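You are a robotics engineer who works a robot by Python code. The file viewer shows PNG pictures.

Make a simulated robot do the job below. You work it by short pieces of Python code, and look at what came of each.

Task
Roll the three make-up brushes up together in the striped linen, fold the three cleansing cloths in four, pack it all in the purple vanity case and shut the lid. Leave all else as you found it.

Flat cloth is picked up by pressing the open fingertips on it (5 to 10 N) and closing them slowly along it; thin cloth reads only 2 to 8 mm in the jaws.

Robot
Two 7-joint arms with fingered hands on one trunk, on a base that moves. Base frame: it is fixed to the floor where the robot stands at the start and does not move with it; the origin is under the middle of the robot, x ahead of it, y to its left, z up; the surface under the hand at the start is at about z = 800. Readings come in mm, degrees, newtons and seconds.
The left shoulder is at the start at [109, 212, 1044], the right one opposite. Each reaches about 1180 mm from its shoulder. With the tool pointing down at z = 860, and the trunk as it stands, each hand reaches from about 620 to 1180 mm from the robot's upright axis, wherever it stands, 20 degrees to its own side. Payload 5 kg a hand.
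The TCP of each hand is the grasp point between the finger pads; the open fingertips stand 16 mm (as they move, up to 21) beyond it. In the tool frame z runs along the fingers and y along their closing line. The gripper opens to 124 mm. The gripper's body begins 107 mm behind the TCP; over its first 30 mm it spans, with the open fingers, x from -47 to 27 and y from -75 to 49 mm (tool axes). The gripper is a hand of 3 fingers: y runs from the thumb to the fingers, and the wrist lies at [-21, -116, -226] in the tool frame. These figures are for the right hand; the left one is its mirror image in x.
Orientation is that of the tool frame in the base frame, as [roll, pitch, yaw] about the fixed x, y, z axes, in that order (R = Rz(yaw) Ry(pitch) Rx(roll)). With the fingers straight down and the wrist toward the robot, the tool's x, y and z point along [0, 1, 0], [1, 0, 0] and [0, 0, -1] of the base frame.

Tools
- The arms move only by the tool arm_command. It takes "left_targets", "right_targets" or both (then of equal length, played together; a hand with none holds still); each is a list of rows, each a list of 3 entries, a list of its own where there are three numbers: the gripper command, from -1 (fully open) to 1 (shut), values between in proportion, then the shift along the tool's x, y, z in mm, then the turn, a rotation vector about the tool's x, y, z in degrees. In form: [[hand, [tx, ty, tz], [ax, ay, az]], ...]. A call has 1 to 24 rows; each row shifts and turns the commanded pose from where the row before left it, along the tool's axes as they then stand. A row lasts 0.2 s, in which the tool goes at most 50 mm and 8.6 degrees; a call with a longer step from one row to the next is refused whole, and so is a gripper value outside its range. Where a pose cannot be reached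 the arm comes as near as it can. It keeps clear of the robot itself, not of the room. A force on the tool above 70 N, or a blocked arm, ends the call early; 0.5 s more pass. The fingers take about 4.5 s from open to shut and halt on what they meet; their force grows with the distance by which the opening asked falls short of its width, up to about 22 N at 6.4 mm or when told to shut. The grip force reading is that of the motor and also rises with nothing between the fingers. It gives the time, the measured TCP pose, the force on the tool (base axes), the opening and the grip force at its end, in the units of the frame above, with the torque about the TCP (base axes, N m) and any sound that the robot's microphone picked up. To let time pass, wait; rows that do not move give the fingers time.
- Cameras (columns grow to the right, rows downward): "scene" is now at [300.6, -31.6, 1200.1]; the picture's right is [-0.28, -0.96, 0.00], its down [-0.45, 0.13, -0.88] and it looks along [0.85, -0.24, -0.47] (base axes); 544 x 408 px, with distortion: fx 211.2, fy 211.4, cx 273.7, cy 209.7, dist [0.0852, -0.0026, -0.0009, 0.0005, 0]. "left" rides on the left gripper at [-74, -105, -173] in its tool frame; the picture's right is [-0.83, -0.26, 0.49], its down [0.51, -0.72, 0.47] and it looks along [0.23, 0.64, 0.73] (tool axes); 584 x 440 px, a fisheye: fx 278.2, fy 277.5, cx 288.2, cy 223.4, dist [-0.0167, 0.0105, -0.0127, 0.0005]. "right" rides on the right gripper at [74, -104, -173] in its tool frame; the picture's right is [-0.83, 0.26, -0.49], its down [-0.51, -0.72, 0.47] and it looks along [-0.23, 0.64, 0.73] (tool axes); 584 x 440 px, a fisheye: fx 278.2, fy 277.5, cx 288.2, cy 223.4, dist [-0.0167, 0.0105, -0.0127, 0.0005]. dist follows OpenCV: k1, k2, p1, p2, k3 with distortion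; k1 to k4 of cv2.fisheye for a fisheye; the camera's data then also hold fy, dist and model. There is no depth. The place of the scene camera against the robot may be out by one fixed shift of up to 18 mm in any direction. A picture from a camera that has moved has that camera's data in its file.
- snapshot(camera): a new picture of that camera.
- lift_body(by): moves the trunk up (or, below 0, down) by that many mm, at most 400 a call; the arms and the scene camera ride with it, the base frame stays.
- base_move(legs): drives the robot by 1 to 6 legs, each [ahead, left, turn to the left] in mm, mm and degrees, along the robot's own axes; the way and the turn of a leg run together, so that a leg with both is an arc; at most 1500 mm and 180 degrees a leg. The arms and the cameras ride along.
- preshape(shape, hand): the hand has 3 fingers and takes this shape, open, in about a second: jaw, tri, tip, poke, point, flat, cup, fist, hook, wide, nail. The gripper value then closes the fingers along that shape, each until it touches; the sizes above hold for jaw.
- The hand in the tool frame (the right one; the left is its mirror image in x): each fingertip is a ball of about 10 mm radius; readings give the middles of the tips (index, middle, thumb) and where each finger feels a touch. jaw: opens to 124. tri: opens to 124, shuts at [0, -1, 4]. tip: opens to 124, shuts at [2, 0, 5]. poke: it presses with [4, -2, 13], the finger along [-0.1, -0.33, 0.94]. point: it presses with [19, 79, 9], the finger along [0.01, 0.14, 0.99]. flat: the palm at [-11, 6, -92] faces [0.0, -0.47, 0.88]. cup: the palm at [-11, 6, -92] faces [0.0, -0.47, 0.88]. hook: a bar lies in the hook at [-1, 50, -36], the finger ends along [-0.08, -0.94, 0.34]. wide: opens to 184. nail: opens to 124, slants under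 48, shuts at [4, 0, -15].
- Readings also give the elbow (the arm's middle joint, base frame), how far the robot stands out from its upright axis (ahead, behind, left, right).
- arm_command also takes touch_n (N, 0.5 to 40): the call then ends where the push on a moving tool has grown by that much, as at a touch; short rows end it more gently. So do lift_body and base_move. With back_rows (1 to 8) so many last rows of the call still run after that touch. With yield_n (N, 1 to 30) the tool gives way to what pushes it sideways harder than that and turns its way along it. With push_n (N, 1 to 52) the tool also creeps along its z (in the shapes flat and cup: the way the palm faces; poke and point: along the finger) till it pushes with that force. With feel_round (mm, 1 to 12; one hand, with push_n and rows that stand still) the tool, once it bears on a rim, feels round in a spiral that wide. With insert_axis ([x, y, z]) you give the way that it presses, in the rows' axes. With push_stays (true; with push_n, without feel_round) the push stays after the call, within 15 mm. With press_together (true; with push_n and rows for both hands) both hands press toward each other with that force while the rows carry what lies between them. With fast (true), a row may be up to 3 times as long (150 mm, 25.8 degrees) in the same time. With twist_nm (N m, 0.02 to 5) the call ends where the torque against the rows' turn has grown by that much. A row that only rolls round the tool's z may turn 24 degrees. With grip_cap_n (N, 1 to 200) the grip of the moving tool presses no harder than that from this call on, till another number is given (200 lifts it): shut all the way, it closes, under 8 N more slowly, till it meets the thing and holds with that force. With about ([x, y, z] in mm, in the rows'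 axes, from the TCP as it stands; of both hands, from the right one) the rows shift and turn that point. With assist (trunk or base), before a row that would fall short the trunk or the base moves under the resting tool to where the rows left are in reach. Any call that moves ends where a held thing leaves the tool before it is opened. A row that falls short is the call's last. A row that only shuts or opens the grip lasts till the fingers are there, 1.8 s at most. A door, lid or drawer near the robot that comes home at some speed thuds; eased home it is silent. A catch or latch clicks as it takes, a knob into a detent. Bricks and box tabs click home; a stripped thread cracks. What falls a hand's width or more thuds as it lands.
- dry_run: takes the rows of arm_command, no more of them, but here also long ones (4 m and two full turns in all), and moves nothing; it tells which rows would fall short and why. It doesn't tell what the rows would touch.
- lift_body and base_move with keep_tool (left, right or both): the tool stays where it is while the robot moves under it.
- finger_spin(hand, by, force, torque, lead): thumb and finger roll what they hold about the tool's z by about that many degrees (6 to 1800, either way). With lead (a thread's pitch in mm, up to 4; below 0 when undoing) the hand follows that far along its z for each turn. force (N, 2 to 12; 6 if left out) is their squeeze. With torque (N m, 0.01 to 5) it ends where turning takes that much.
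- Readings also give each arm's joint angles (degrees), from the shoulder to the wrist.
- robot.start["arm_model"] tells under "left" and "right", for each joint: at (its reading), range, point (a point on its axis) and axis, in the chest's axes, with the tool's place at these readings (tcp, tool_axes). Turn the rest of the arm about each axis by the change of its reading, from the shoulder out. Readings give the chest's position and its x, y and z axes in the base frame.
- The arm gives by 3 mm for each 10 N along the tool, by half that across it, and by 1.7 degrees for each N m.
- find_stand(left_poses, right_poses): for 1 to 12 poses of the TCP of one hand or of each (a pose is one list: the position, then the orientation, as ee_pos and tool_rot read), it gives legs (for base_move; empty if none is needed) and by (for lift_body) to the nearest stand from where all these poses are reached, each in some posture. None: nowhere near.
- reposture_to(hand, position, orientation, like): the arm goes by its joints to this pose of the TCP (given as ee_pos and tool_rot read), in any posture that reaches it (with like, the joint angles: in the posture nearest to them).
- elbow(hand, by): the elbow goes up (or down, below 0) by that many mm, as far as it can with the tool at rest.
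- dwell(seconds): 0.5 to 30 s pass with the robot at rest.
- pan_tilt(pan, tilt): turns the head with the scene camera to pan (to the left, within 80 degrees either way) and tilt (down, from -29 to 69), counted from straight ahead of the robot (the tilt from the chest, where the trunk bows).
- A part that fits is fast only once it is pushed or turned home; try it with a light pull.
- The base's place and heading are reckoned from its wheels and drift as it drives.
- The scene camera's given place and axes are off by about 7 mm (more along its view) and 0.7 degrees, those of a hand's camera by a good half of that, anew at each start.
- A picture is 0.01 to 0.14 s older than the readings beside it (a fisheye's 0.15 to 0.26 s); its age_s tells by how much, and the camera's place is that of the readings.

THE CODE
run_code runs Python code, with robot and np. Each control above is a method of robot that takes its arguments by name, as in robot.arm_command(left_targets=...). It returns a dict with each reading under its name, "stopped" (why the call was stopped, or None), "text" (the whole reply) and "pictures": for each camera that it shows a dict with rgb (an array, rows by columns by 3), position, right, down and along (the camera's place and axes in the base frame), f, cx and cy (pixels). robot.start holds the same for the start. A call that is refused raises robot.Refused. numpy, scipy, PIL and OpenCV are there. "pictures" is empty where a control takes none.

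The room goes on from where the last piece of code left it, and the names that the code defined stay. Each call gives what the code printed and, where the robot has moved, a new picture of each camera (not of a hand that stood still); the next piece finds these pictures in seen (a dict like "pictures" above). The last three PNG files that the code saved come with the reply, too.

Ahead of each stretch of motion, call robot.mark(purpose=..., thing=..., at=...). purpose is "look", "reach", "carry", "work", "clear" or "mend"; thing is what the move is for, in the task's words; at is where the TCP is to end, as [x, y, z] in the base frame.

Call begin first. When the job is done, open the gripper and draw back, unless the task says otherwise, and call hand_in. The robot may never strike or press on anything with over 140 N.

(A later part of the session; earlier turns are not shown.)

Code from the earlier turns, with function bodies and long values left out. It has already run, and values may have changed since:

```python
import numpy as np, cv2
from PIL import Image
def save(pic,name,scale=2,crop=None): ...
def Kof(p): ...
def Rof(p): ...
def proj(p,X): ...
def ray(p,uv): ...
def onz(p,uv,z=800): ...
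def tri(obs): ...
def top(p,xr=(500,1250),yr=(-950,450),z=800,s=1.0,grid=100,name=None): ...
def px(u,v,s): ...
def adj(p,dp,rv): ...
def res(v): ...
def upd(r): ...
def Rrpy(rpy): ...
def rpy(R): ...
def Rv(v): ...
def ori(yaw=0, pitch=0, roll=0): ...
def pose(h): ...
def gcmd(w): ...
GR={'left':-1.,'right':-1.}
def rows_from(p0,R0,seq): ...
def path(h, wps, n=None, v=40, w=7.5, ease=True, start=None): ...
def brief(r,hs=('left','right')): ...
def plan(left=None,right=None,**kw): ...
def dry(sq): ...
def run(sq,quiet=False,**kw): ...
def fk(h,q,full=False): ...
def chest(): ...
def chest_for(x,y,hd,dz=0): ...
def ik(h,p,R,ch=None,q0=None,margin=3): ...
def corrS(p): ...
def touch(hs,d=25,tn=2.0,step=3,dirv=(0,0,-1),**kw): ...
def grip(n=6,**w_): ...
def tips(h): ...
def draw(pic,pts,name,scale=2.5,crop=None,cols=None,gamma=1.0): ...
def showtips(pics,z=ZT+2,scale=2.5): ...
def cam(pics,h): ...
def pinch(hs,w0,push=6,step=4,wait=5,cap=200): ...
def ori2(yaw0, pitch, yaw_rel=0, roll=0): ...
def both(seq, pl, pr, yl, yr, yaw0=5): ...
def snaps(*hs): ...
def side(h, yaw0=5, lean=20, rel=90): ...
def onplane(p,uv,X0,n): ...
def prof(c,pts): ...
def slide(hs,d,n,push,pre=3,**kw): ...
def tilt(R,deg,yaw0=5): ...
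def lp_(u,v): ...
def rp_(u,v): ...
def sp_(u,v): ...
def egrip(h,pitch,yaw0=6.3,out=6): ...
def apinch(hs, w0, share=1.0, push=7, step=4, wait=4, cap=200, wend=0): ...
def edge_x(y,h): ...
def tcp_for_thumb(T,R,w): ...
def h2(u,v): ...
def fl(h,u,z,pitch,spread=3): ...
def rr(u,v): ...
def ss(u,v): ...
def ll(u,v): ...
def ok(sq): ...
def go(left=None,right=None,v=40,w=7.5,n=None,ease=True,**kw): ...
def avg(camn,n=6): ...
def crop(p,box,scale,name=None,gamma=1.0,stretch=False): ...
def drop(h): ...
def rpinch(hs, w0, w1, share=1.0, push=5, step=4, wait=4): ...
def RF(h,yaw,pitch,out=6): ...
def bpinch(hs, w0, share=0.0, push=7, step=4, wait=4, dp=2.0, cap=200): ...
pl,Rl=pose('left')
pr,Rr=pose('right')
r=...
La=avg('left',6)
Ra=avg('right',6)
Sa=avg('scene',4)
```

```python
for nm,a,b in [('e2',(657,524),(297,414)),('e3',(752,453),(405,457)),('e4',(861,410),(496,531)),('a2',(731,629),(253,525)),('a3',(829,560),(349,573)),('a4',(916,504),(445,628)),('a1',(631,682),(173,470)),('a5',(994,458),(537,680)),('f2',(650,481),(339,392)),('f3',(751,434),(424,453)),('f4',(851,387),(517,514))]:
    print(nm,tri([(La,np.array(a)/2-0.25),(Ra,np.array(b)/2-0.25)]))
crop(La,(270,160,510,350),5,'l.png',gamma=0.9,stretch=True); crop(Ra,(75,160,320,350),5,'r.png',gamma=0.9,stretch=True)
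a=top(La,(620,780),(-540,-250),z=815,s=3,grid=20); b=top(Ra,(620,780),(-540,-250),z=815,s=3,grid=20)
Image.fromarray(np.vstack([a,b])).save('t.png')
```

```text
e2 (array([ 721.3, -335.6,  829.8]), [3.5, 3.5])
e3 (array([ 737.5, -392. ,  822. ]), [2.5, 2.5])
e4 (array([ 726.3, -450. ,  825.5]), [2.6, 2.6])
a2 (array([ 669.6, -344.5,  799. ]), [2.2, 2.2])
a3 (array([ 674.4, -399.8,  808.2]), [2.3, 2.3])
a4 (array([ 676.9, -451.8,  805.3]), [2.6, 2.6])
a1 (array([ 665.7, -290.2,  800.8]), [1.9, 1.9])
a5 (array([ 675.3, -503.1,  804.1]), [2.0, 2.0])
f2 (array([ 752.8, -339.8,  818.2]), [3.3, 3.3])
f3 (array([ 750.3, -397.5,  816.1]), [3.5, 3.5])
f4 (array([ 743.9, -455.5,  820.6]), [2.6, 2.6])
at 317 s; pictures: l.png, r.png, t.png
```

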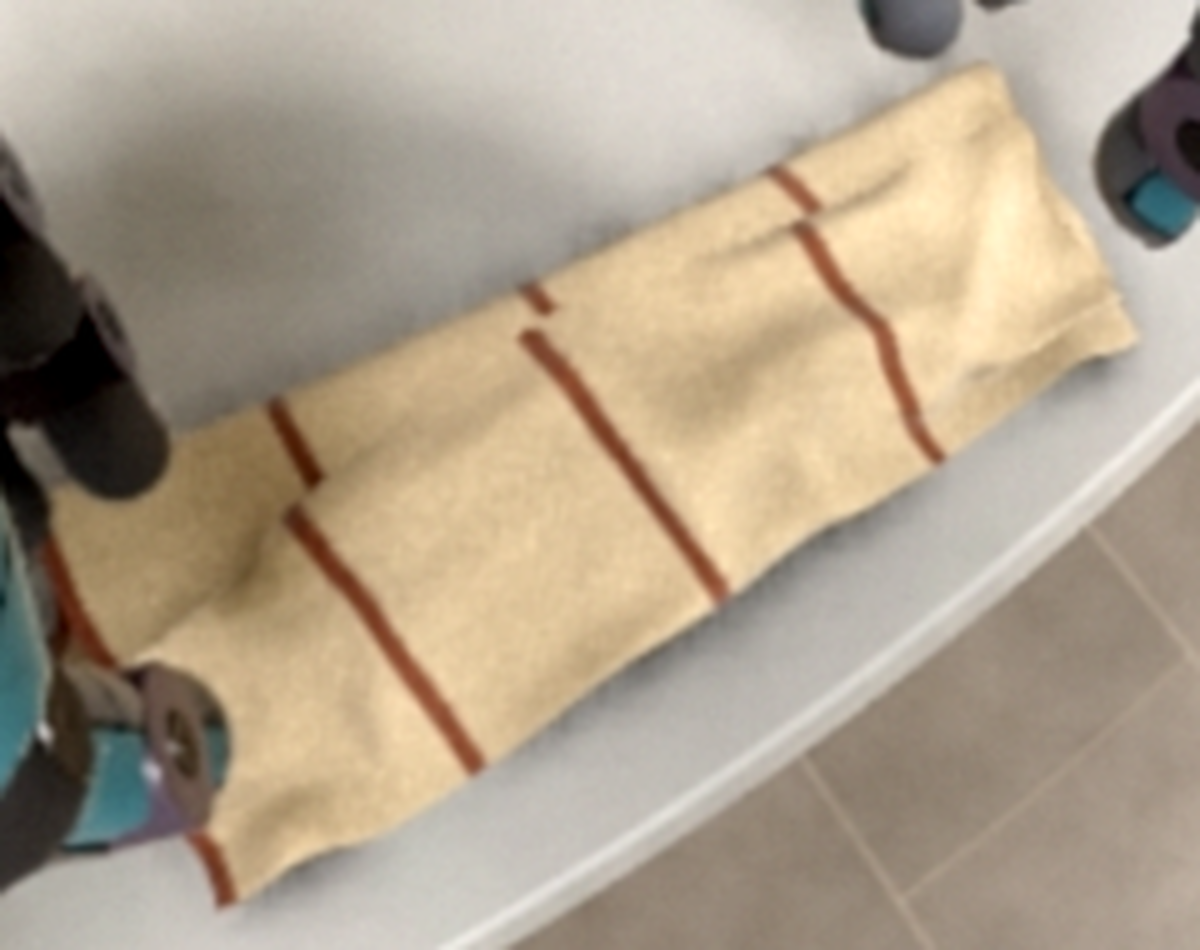

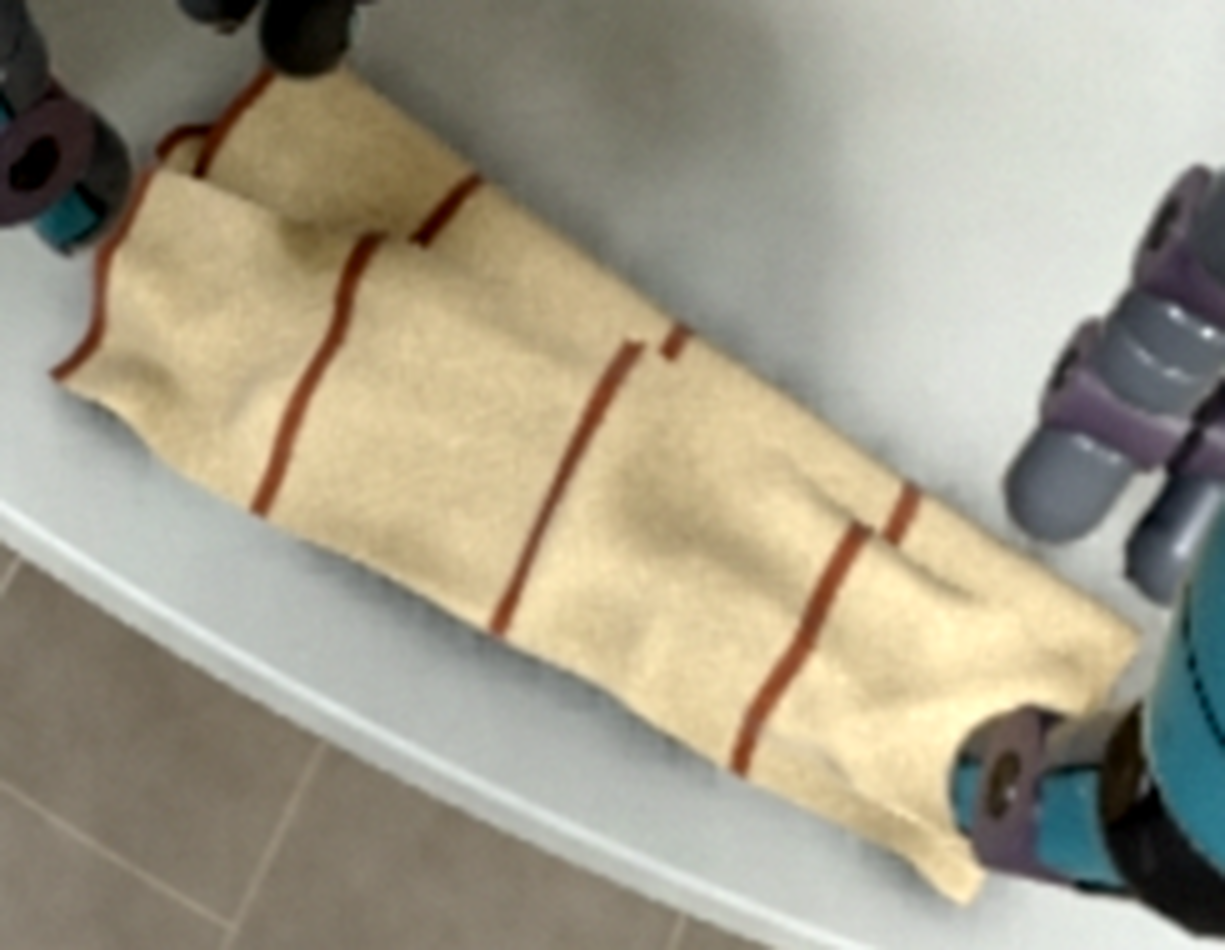

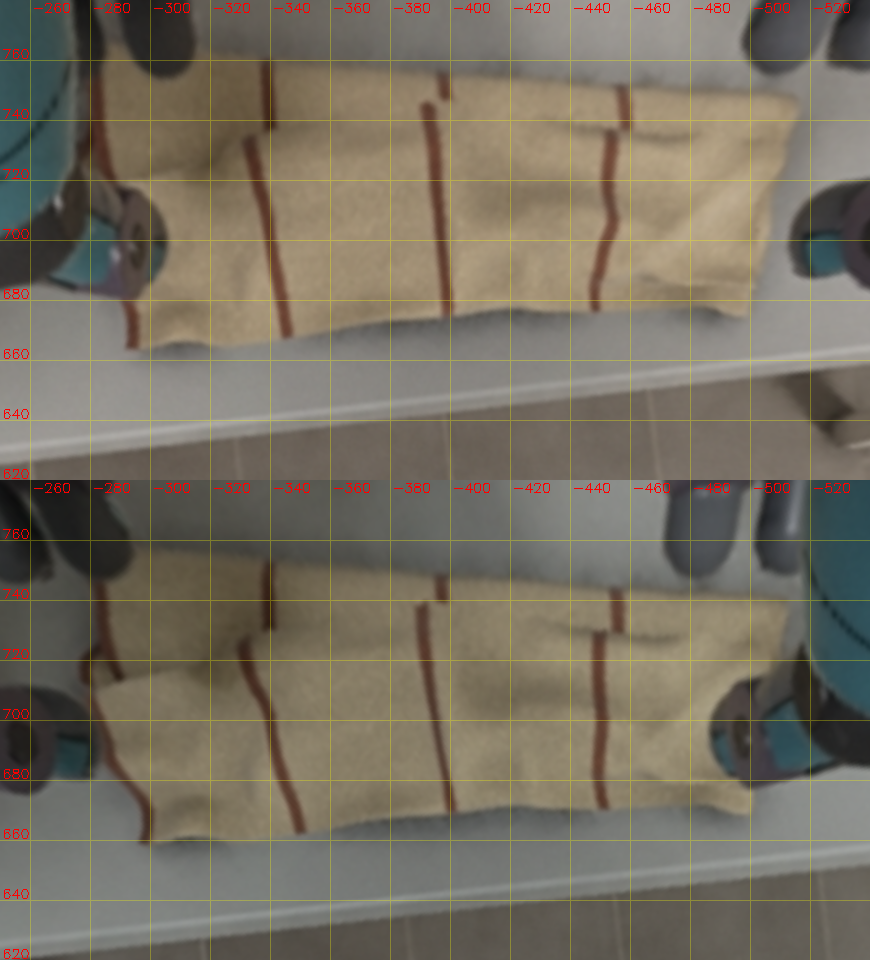

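```python
RL3=RF('left',-3,4,10); RR3=RF('right',1,4,11)
pL=tcp_for_thumb((703,-299,838),RL3,50); pR=tcp_for_thumb((718,-443,846),RR3,30)
print(pL,pR)
robot.mark(purpose='work',thing='striped linen',at=pR.tolist())
r=go(left=[(pL+[0,0,22],RL3,gcmd(50)),(pL,RL3,gcmd(50))],right=[(pR+[0,-4,20],RR3,gcmd(30)),(pR,RR3,gcmd(30))],v=16)
print(tips('left'),tips('right'))
La=avg('left',4); Ra=avg('right',4)
D=np.vstack([drop('left'),drop('right')]); D[2,2]=812; D[5,2]=823
draw(La,D,'l.png',2); draw(Ra,D,'r.png',2)
```

```text
[ 737.7 -300.3  843.4] [ 742.7 -443.1  850.7]
t 319.3 stopped: None
  left [737.4, -300.4, 843.6] [175.6, 9.9, 86.6] F [-0.2, 0.0, 0.0] w 49.8 gf 0.0 elb [384.8, 114.0, 894.2]
  right [742.0, -443.5, 850.1] [175.9, -10.9, 92.0] F [-0.2, -0.1, 0.0] w 26.8 gf 0.0 elb [378.9, -853.9, 1210.1]
[[ 772.2 -312.3  841.9]
 [ 773.8 -287.1  838.8]
 [ 702.2 -298.9  837.9]] [[ 765.6 -432.7  847.7]
 [ 767.5 -457.9  844.2]
 [ 716.3 -443.2  844.4]]
at 319 s; pictures: scene, right, left, l.png, r.png
```

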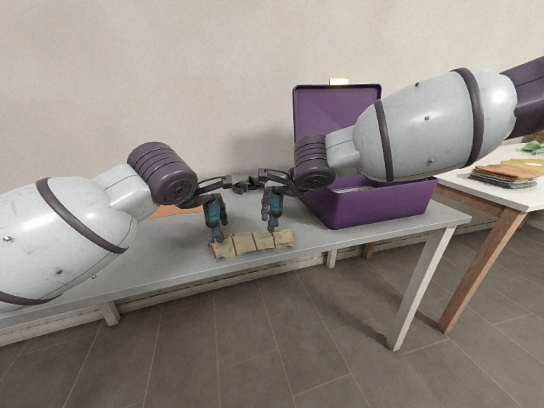

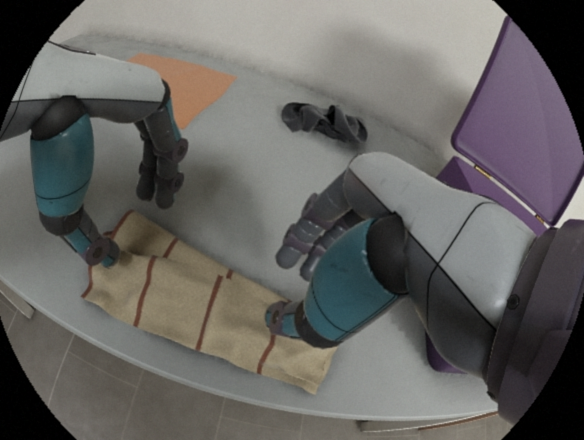

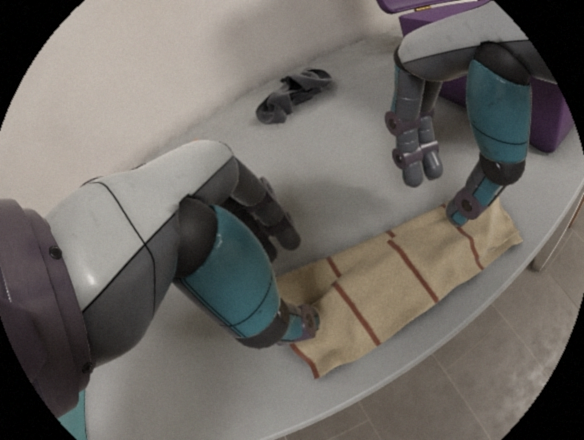

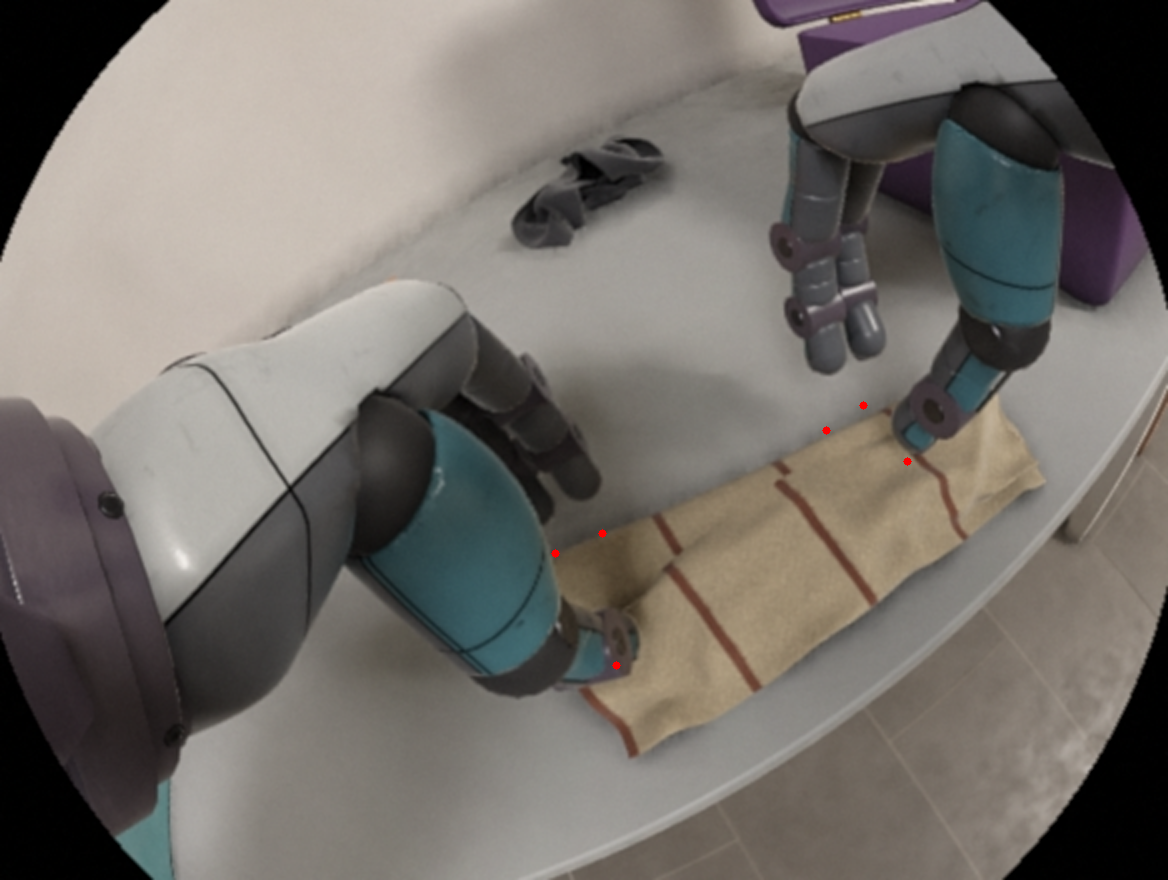

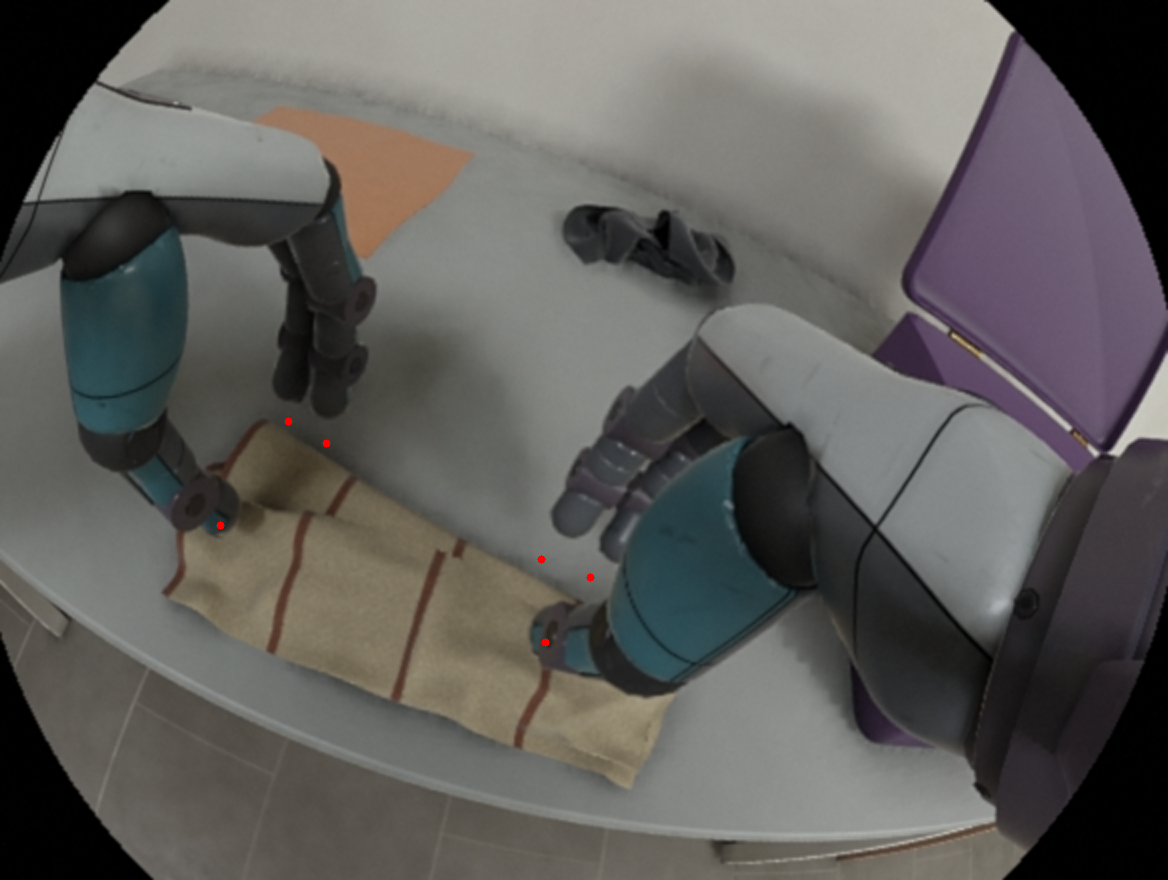

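```python
pl,Rl=pose('left'); pr,Rr=pose('right')
sq={'left':[(pl+[0,0,-z],Rl,GR['left']) for z in(5,10,14,17,20,22,24)],'right':[(pr+[0,0,-z],Rr,GR['right']) for z in(2,4,6,8,10,12,14)]}
r=run(sq,touch_n=1.0)
print(tips('left'),tips('right'))
```

```text
t 321.1 stopped: stopped in row 7 (right hand): the force on the tool changed by as much as was asked; the commanded pose now lies on the row's line, as far along as the tool got
  left [737.3, -300.0, 824.2] [175.6, 9.9, 86.6] F [0.2, 0.2, 0.3] w 49.8 gf 0.0 elb [379.9, 114.1, 883.1]
  right [742.9, -443.4, 840.4] [175.8, -10.9, 92.0] F [0.0, -0.3, -0.2] w 26.8 gf 0.0 elb [381.0, -853.1, 1206.2]
[[ 772.1 -311.9  822.5]
 [ 773.7 -286.7  819.4]
 [ 702.1 -298.5  818.5]] [[ 766.5 -432.7  838.1]
 [ 768.4 -457.8  834.5]
 [ 717.2 -443.1  834.6]]
at 321 s; pictures: scene, right, left
```

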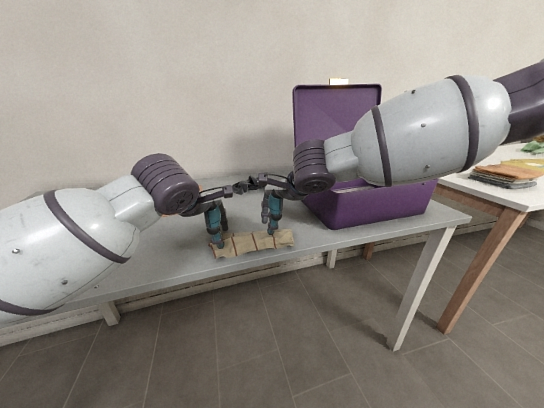

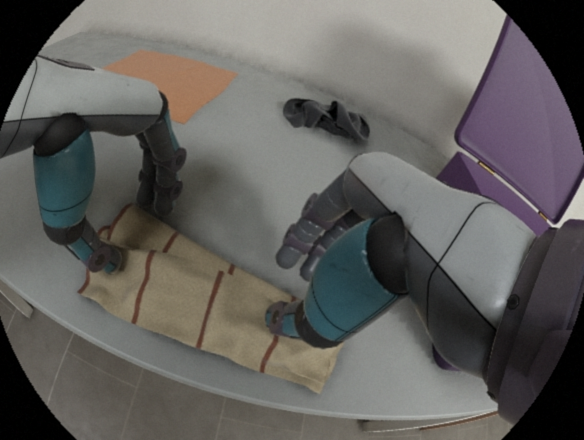

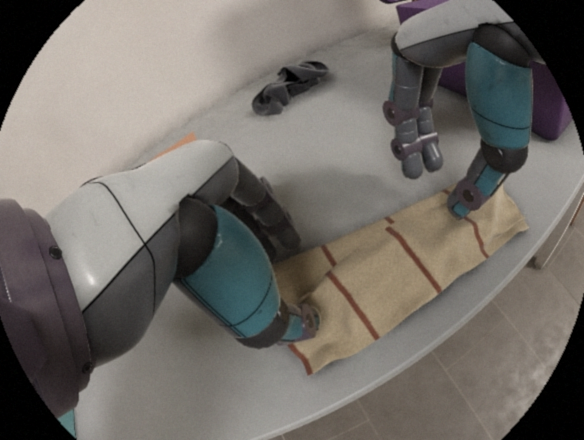

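```python
pl,Rl=pose('left'); pr,Rr=pose('right')
n=15; sq={'left':[],'right':[]}
for i in range(-1,n+2):
    u=np.clip(i/n,0,1)
    wl=50+58*u; wr=30+58*u
    dzl=-4*min(1,(i+2)/2)
    xr=717-58*u
    dzr=-1.0-np.interp(xr,[672,682,692,700,708],[15,14,7,2.0,0])
    sq['left'].append((pl-Rl[:,1]*(wl-50)/2+[0,0,dzl],Rl,gcmd(wl)))
    sq['right'].append((pr-Rr[:,1]*(wr-30)/2+[0,0,dzr],Rr,gcmd(wr)))
print(ok(sq))
r=run(sq,push_n=1.5)
print(tips('left'),tips('right'))
La=avg('left',4); Ra=avg('right',4); Sa=avg('scene',4)
save(La,'l.png',2); save(Ra,'r.png',2); crop(Sa,(190,185,320,285),8,'s.png',stretch=True);
```

```text
True
t 325.2 stopped: None
  left [709.2, -299.7, 815.4] [175.7, 9.9, 86.6] F [0.3, -0.5, 1.9] w 109.2 gf 0.1 elb [368.9, 124.1, 873.2]
  right [714.4, -442.7, 815.2] [175.9, -10.9, 92.0] F [0.0, -0.1, 0.5] w 90.5 gf 0.1 elb [379.0, -862.0, 1193.9]
[[ 772.8 -312.   817.9]
 [ 773.7 -287.7  812.6]
 [ 641.5 -297.4  807. ]] [[ 766.7 -431.5  814.7]
 [ 769.4 -455.7  810.7]
 [ 654.5 -443.4  808.4]]
at 325 s; pictures: scene, right, left, l.png, r.png, s.png
```

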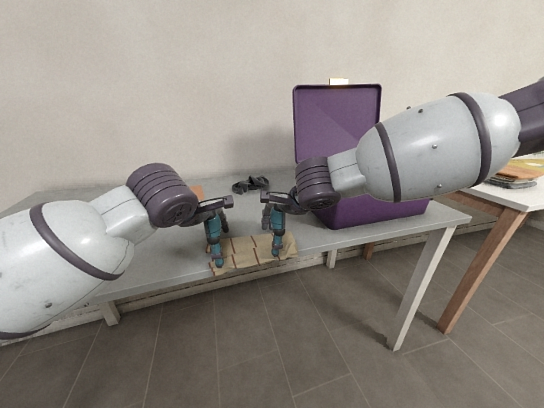

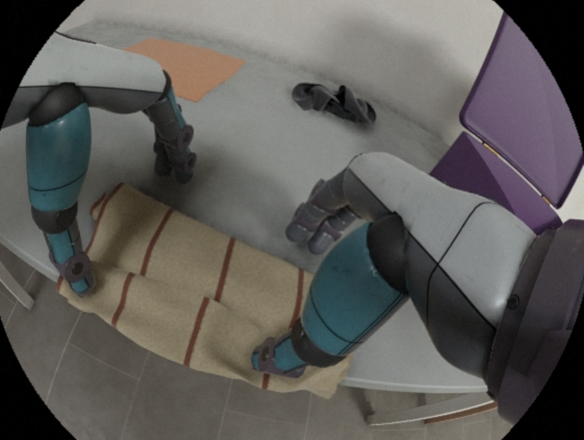

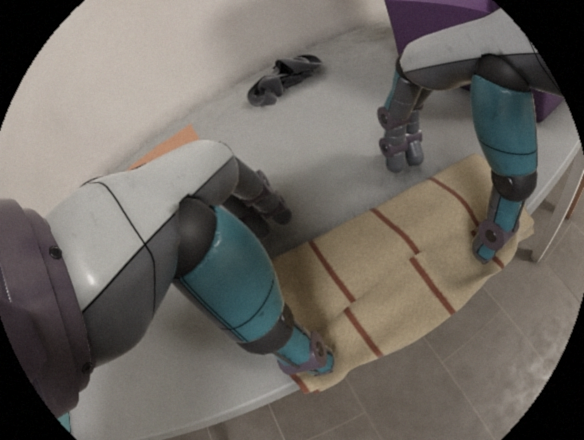

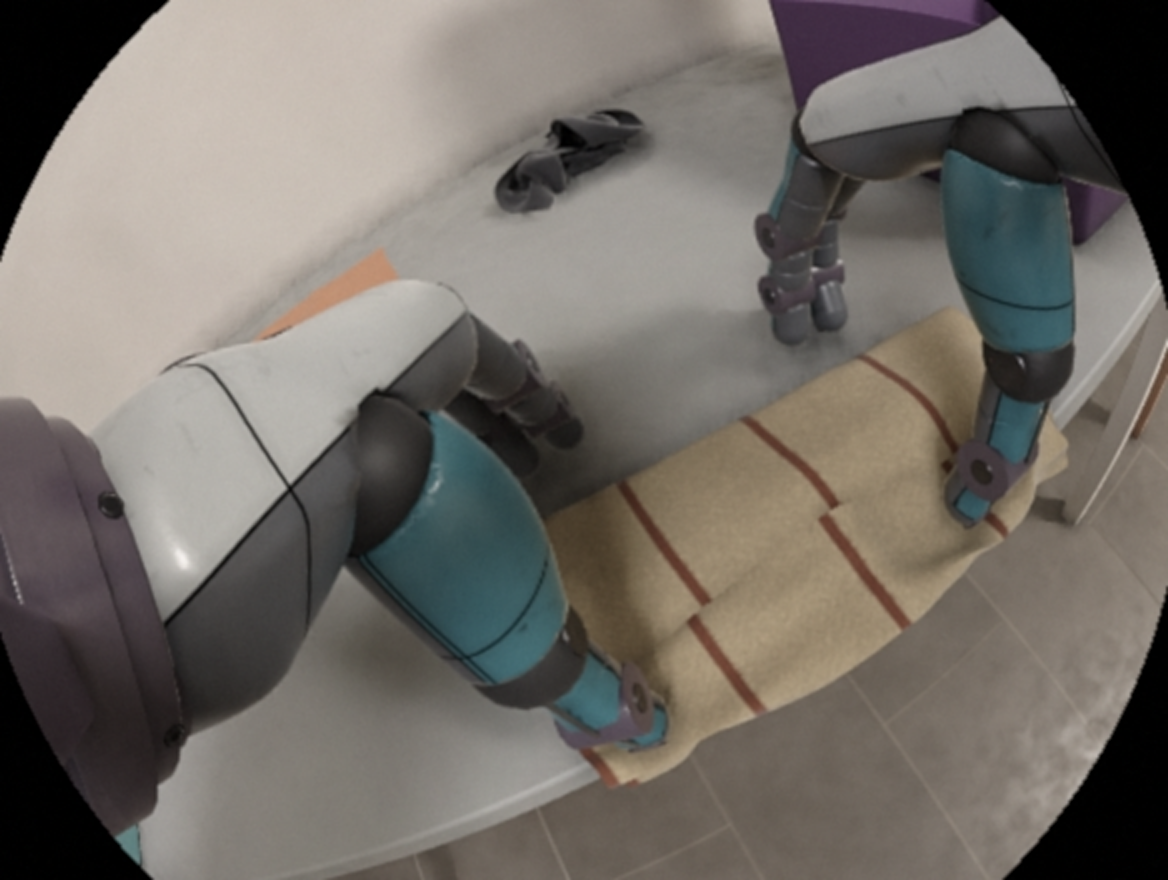

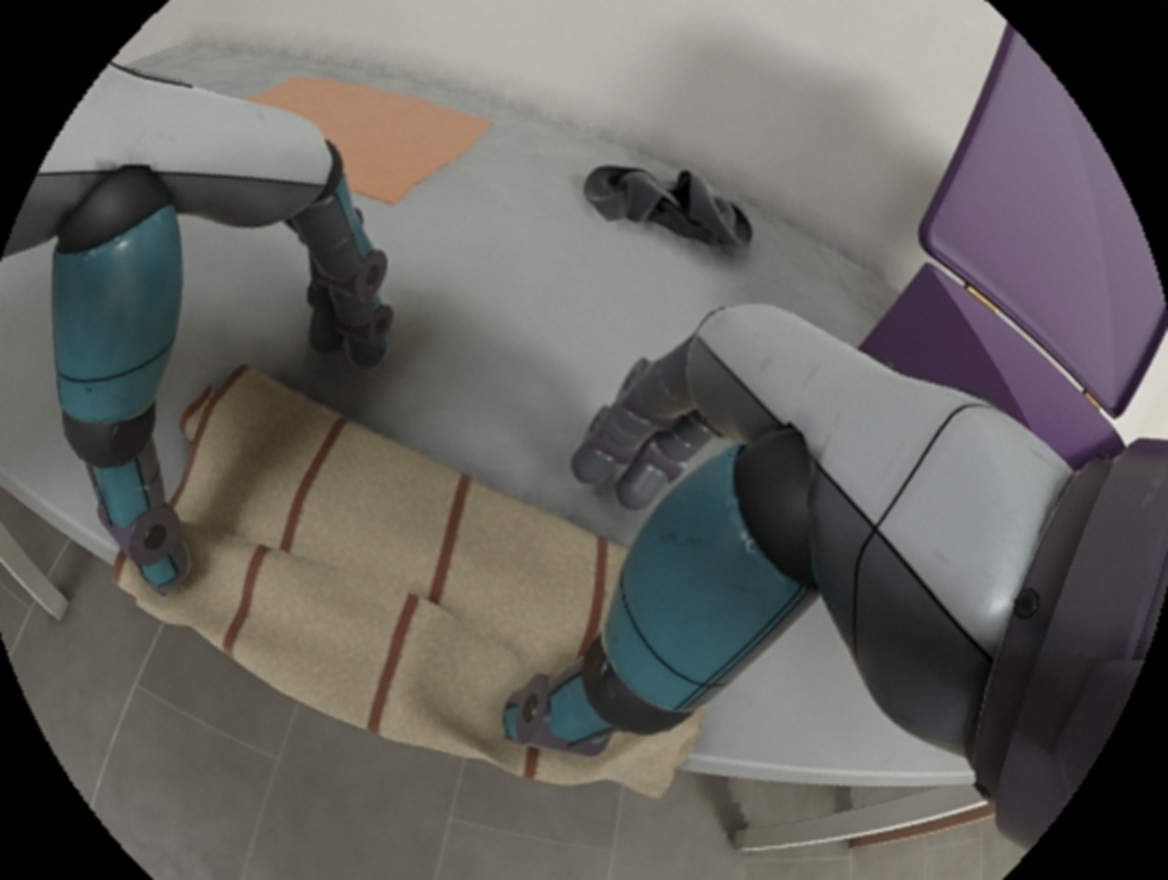

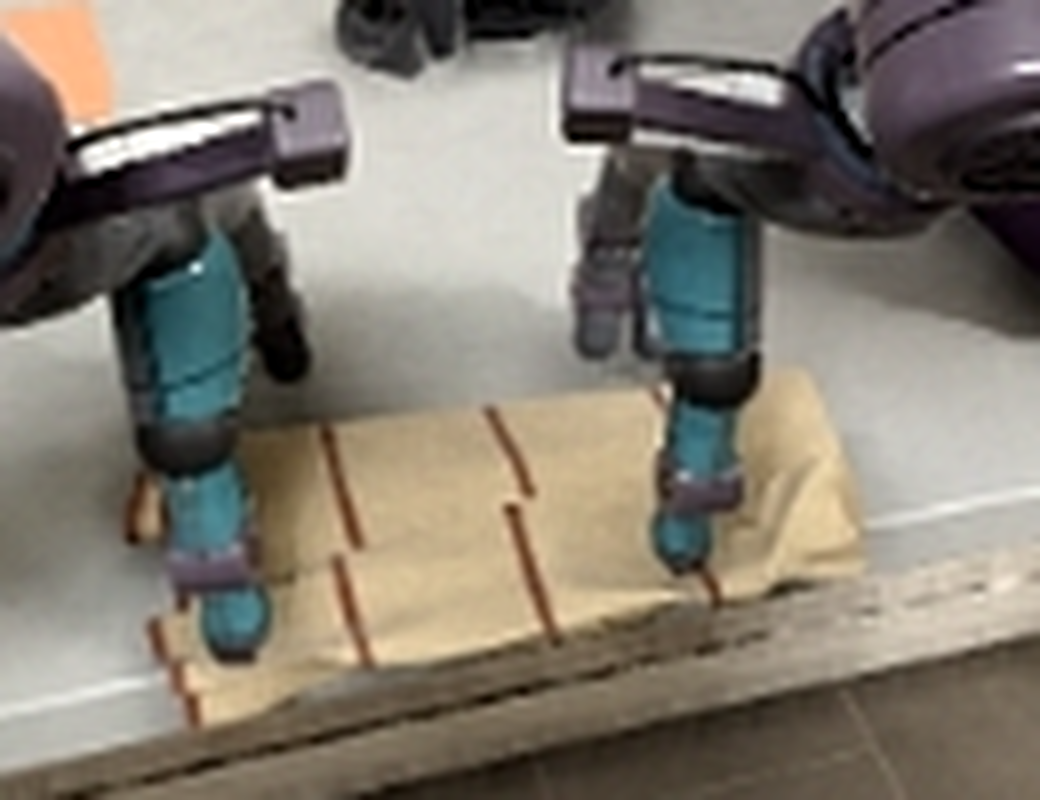

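```python
for nm,a,b in [('e2',(693,619),(264,547)),('e3',(824,517),(413,595)),('a2',(761,713),(228,652)),('a3',(906,626),(372,731)),('a4',(1003,535),(530,778)),('f2',(622,483),(343,419)),('f3',(744,418),(466,477)),('f4',(864,355),(603,537)),('m2',(707,603),(286,551)),('m3',(835,505),(434,602))]:
    print(nm,tri([(La,np.array(a)/2-0.25),(Ra,np.array(b)/2-0.25)]))
a=top(La,(590,770),(-540,-250),z=815,s=3,grid=20); b=top(Ra,(590,770),(-540,-250),z=815,s=3,grid=20)
Image.fromarray(np.vstack([a,b])).save('t.png')
crop(Ra,(45,170,200,320),6,'r.png',gamma=0.8,stretch=True);
```

```text
e2 (array([ 664.7, -334.4,  811.8]), [1.5, 1.5])
e3 (array([ 671.6, -390.2,  820.3]), [1.5, 1.5])
a2 (array([ 625.8, -341.2,  804.8]), [1.0, 1.0])
a3 (array([ 625.6, -396.2,  810. ]), [1.4, 1.4])
a4 (array([ 632.3, -449.1,  806.2]), [2.1, 2.1])
f2 (array([ 725.3, -332.5,  820.1]), [2.1, 2.1])
f3 (array([ 725.7, -387.4,  821. ]), [2.3, 2.3])
f4 (array([ 720.8, -443.7,  827.8]), [1.5, 1.5])
m2 (array([ 668.9, -341.1,  809. ]), [1.6, 1.6])
m3 (array([ 674.6, -397.2,  817.1]), [2.1, 2.1])
at 325 s; pictures: t.png, r.png
```

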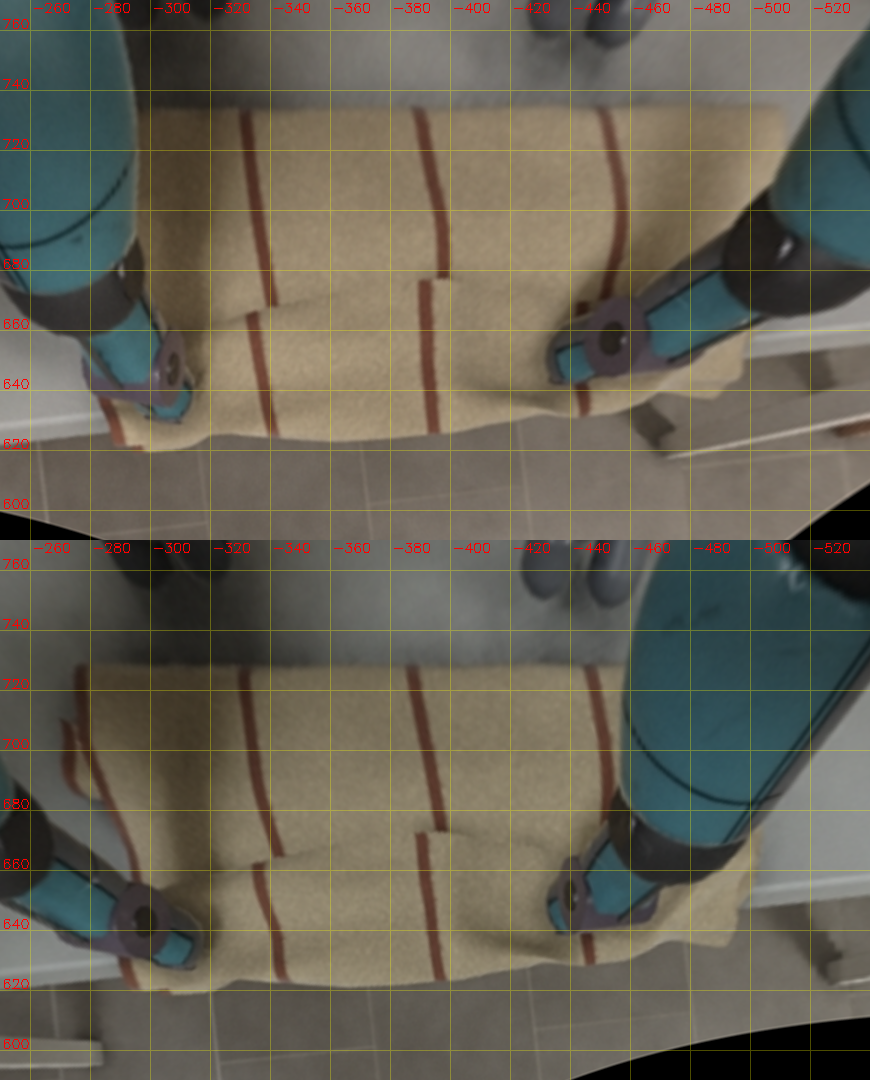

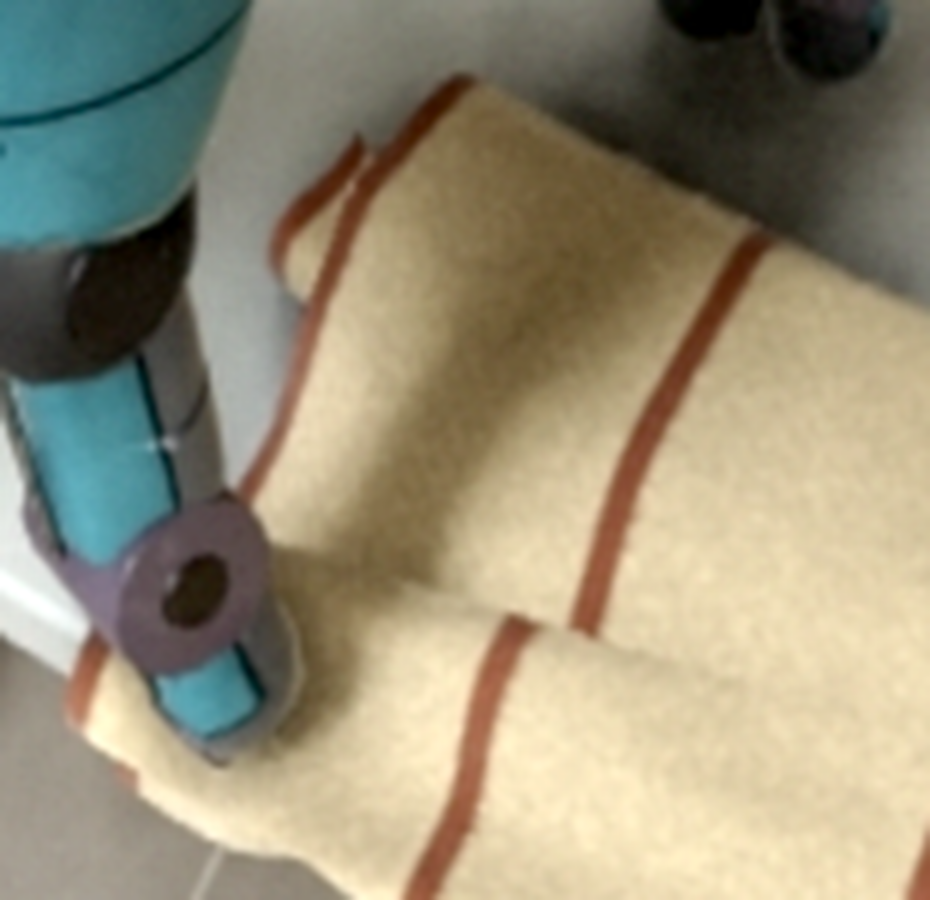

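```python
pl,Rl=pose('left'); pr,Rr=pose('right')
RR4=RF('right',0,0,0)
robot.mark(purpose='reach',thing='striped linen with the brushes',at=[705,-405,815])
r=go(left=[(pl+[0,3,28],Rl),((712,-255,870),RF('left',-3,4,8)),((715,-190,872),RF('left',-3,4,4),gcmd(109))],right=[(pr+[0,-3,28],Rr),((712,-436,858),RF('right',1,3,9),gcmd(70)),((712,-405,856),RR4,gcmd(70))],v=22)
La=avg('left',6); Ra=avg('right',6); Sa=avg('scene',4)
save(La,'l.png',2); save(Ra,'r.png',2); crop(Sa,(190,195,320,295),8,'s.png',stretch=True);
```

```text
t 327.3 stopped: None
  left [714.8, -189.9, 872.4] [176.1, 3.9, 86.4] F [0.1, 0.2, 0.0] w 110.8 gf 0.0 elb [341.1, 182.2, 918.0]
  right [712.1, -404.9, 855.8] [179.8, 0.1, 89.9] F [-0.1, -0.1, -0.4] w 70.6 gf 0.0 elb [410.9, -800.9, 1227.1]
at 329 s; pictures: scene, right, left, l.png, r.png, s.png
```

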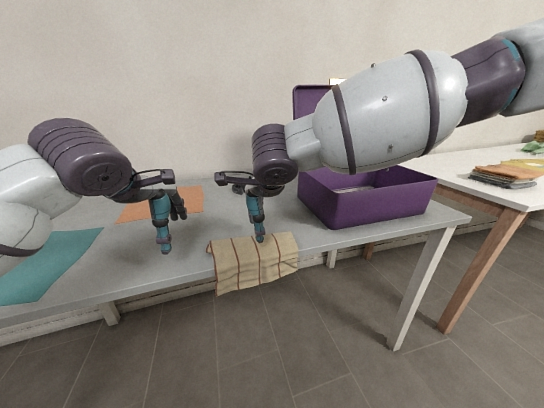

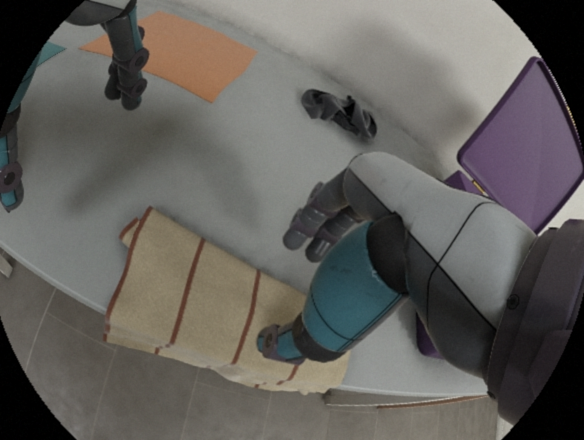

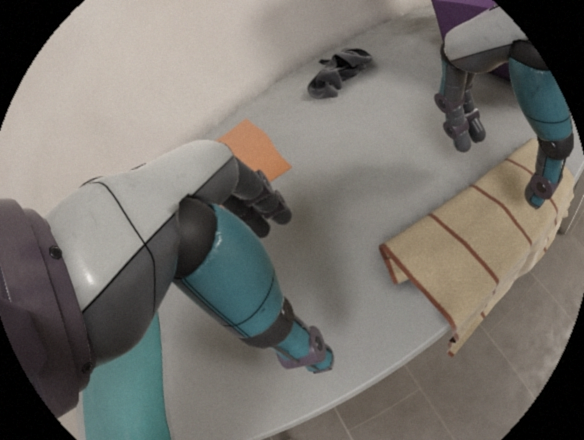

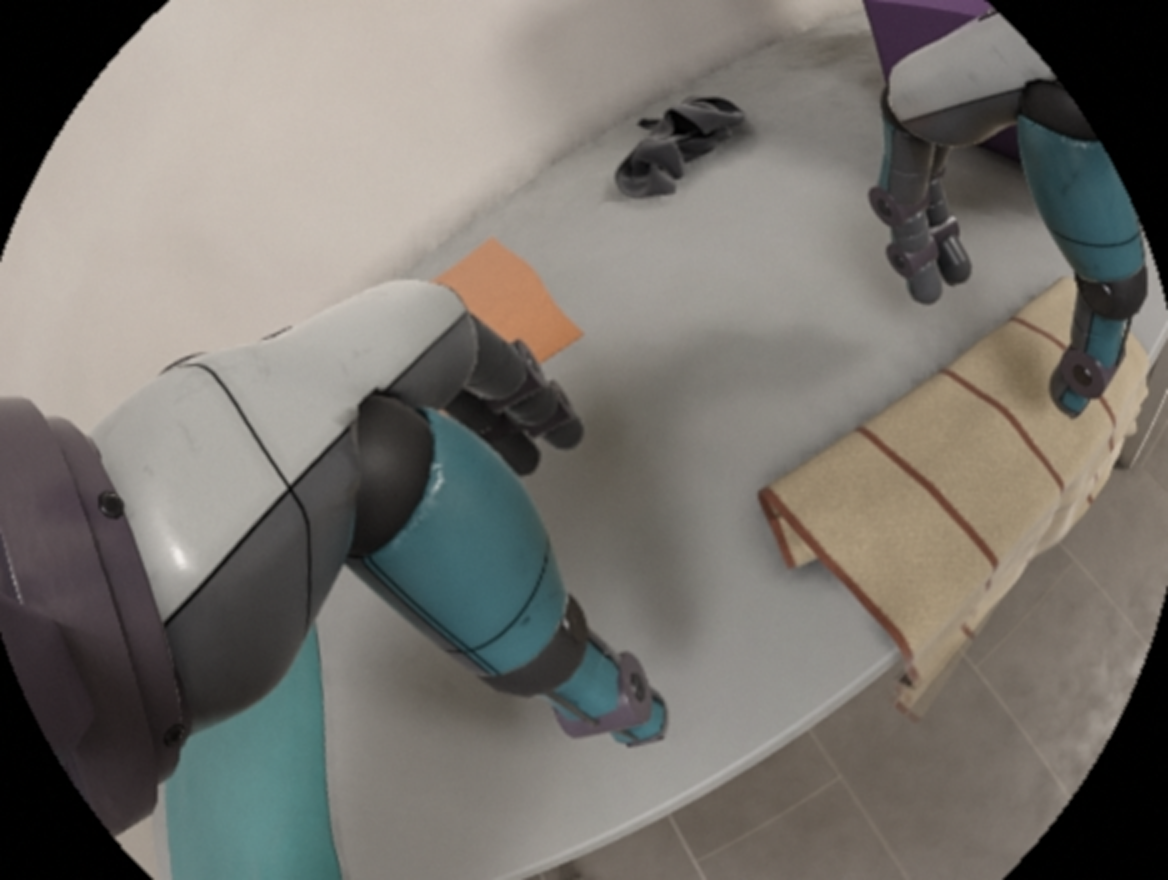

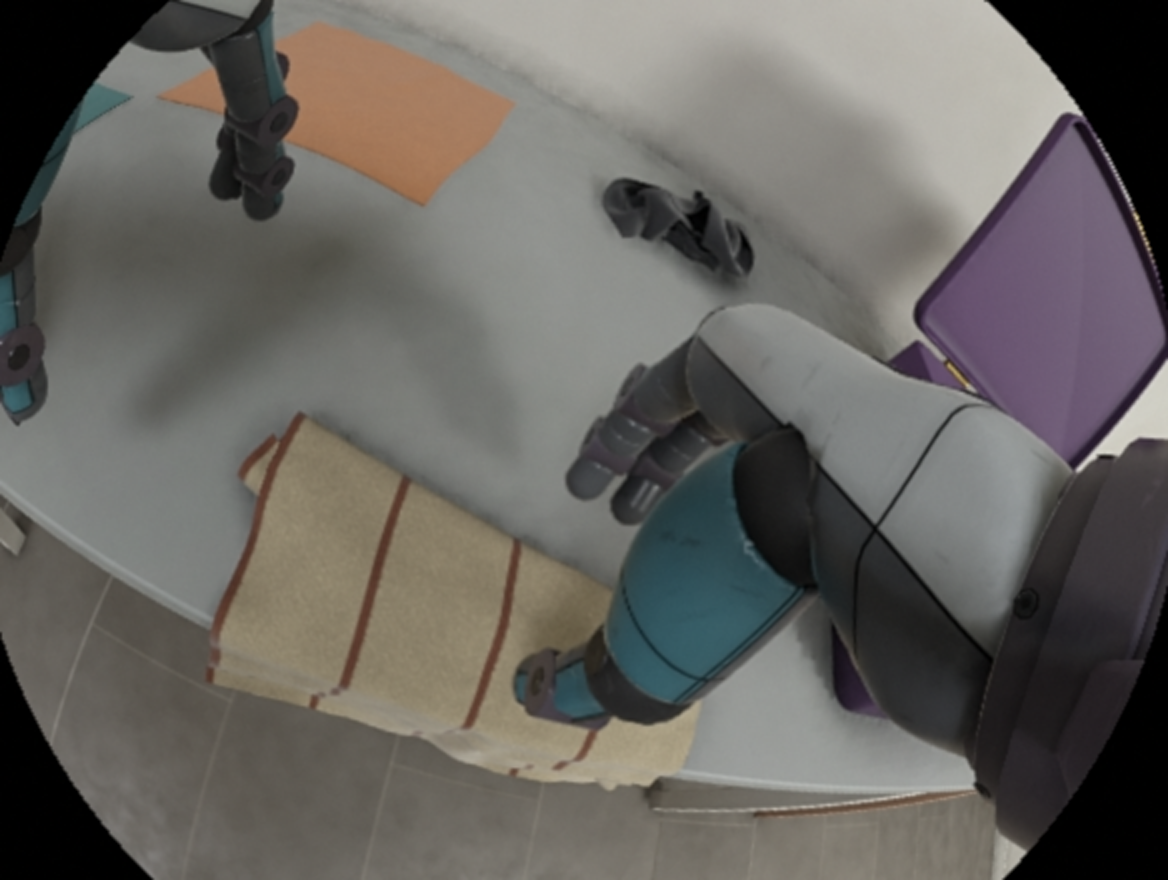

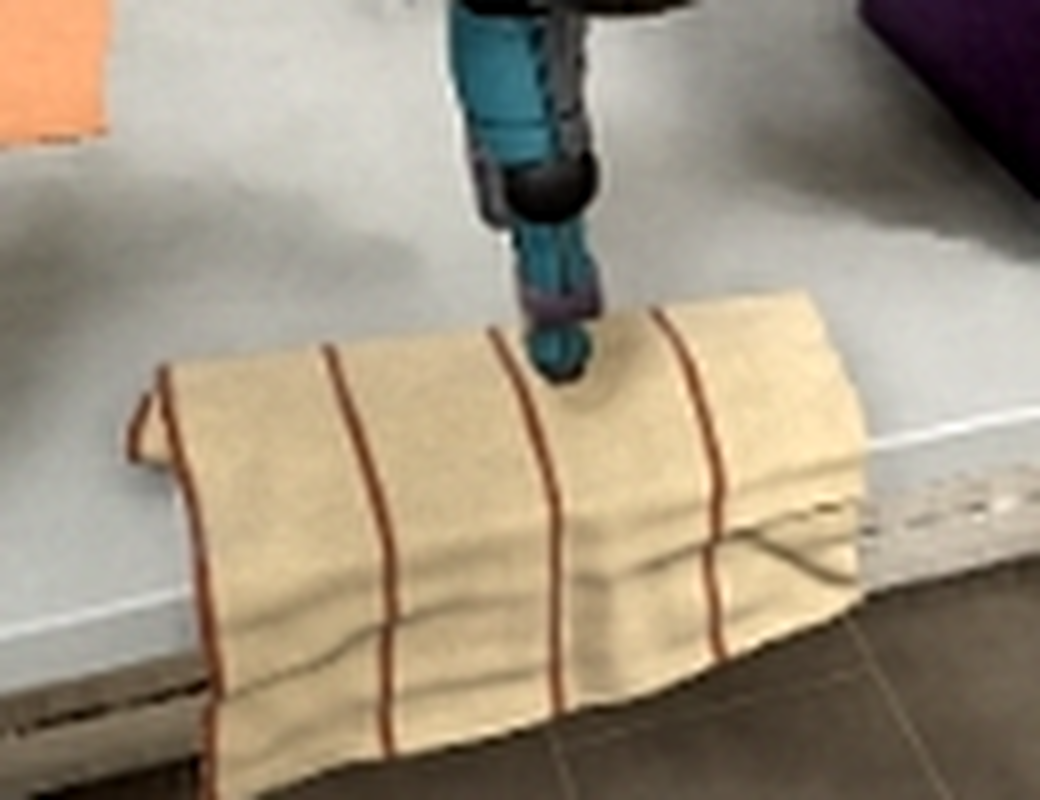

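```python
def stripe_pts(p,poly,half=5):
    # refine a stripe centre line along a polyline given in 2x pixels
    im=p['rgb'].astype(float); red=(im[...,0]-im[...,1])/(im.sum(2)+1)
    out=[]
    poly=np.array(poly,float)/2
    for a,b in zip(poly[:-1],poly[1:]):
        L=np.linalg.norm(b-a); d=(b-a)/L; nrm=np.array([-d[1],d[0]])
        for t in np.arange(0,L,1.0):
            c=a+d*t; ss=np.arange(-half,half+.01,0.25); q=c+ss[:,None]*nrm
            v=cv2.remap(red.astype(np.float32),q[:,0].astype(np.float32)[None],q[:,1].astype(np.float32)[None],cv2.INTER_LINEAR)[0]
            w=np.clip(v-(v.max()+v.min())/2,0,None)
            out.append(c+nrm*(w@ss)/w.sum())
    return np.array(out)
def match(pa,A,pb,B):
    res=[]
    for a in A[::4]:
        best=min((tri([(pa,a),(pb,b)]) for b in B),key=lambda t:t[1][0])
        res.append(best[0])
    return np.array(res)
for nm,la,ra in [('s2',[(863,430),(930,487),(996,565)],[(406,479),(372,580),(346,686)]),('s3',[(946,371),(1005,412),(1062,488)],[(517,541),(503,630),(469,726)])]:
    A=stripe_pts(Ra,ra); B=stripe_pts(La,la)
    print(nm); print(np.round(match(Ra,A,La,B)))
crop(La,(360,225,480,365),7,'l.png',gamma=0.7,stretch=True)
top(Ra,(600,780),(-540,-250),z=812,s=3,grid=20,name='t.png');
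```

```text
s2
[[ 725. -330.  821.]
 [ 721. -331.  821.]
 [ 717. -332.  821.]
 [ 714. -332.  820.]
 [ 710. -333.  820.]
 [ 707. -333.  820.]
 [ 703. -334.  820.]
 [ 700. -335.  820.]
 [ 697. -335.  820.]
 [ 693. -336.  820.]
 [ 690. -336.  820.]
 [ 686. -337.  820.]
 [ 683. -338.  819.]
 [ 680. -338.  818.]
 [ 678. -339.  817.]
 [ 675. -340.  815.]
 [ 673. -340.  814.]
 [ 669. -341.  813.]
 [ 667. -342.  812.]
 [ 663. -342.  811.]
 [ 661. -343.  810.]
 [ 657. -343.  809.]
 [ 654. -344.  809.]
 [ 651. -344.  808.]
 [ 648. -345.  807.]
 [ 645. -345.  806.]
 [ 642. -346.  804.]
 [ 640. -346.  801.]]
s3
[[ 722. -384.  826.]
 [ 720. -386.  824.]
 [ 716. -386.  825.]
 [ 713. -387.  824.]
 [ 709. -388.  824.]
 [ 705. -388.  824.]
 [ 701. -389.  825.]
 [ 698. -390.  825.]
 [ 695. -391.  825.]
 [ 691. -391.  824.]
 [ 689. -392.  823.]
 [ 685. -393.  821.]
 [ 684. -394.  820.]
 [ 680. -394.  818.]
 [ 678. -395.  817.]
 [ 674. -395.  815.]
 [ 672. -396.  814.]
 [ 668. -396.  813.]
 [ 665. -396.  812.]
 [ 662. -397.  811.]
 [ 659. -397.  809.]
 [ 656. -398.  809.]
 [ 652. -398.  808.]
 [ 649. -399.  805.]
 [ 647. -398.  804.]]
at 329 s; pictures: l.png, t.png
```

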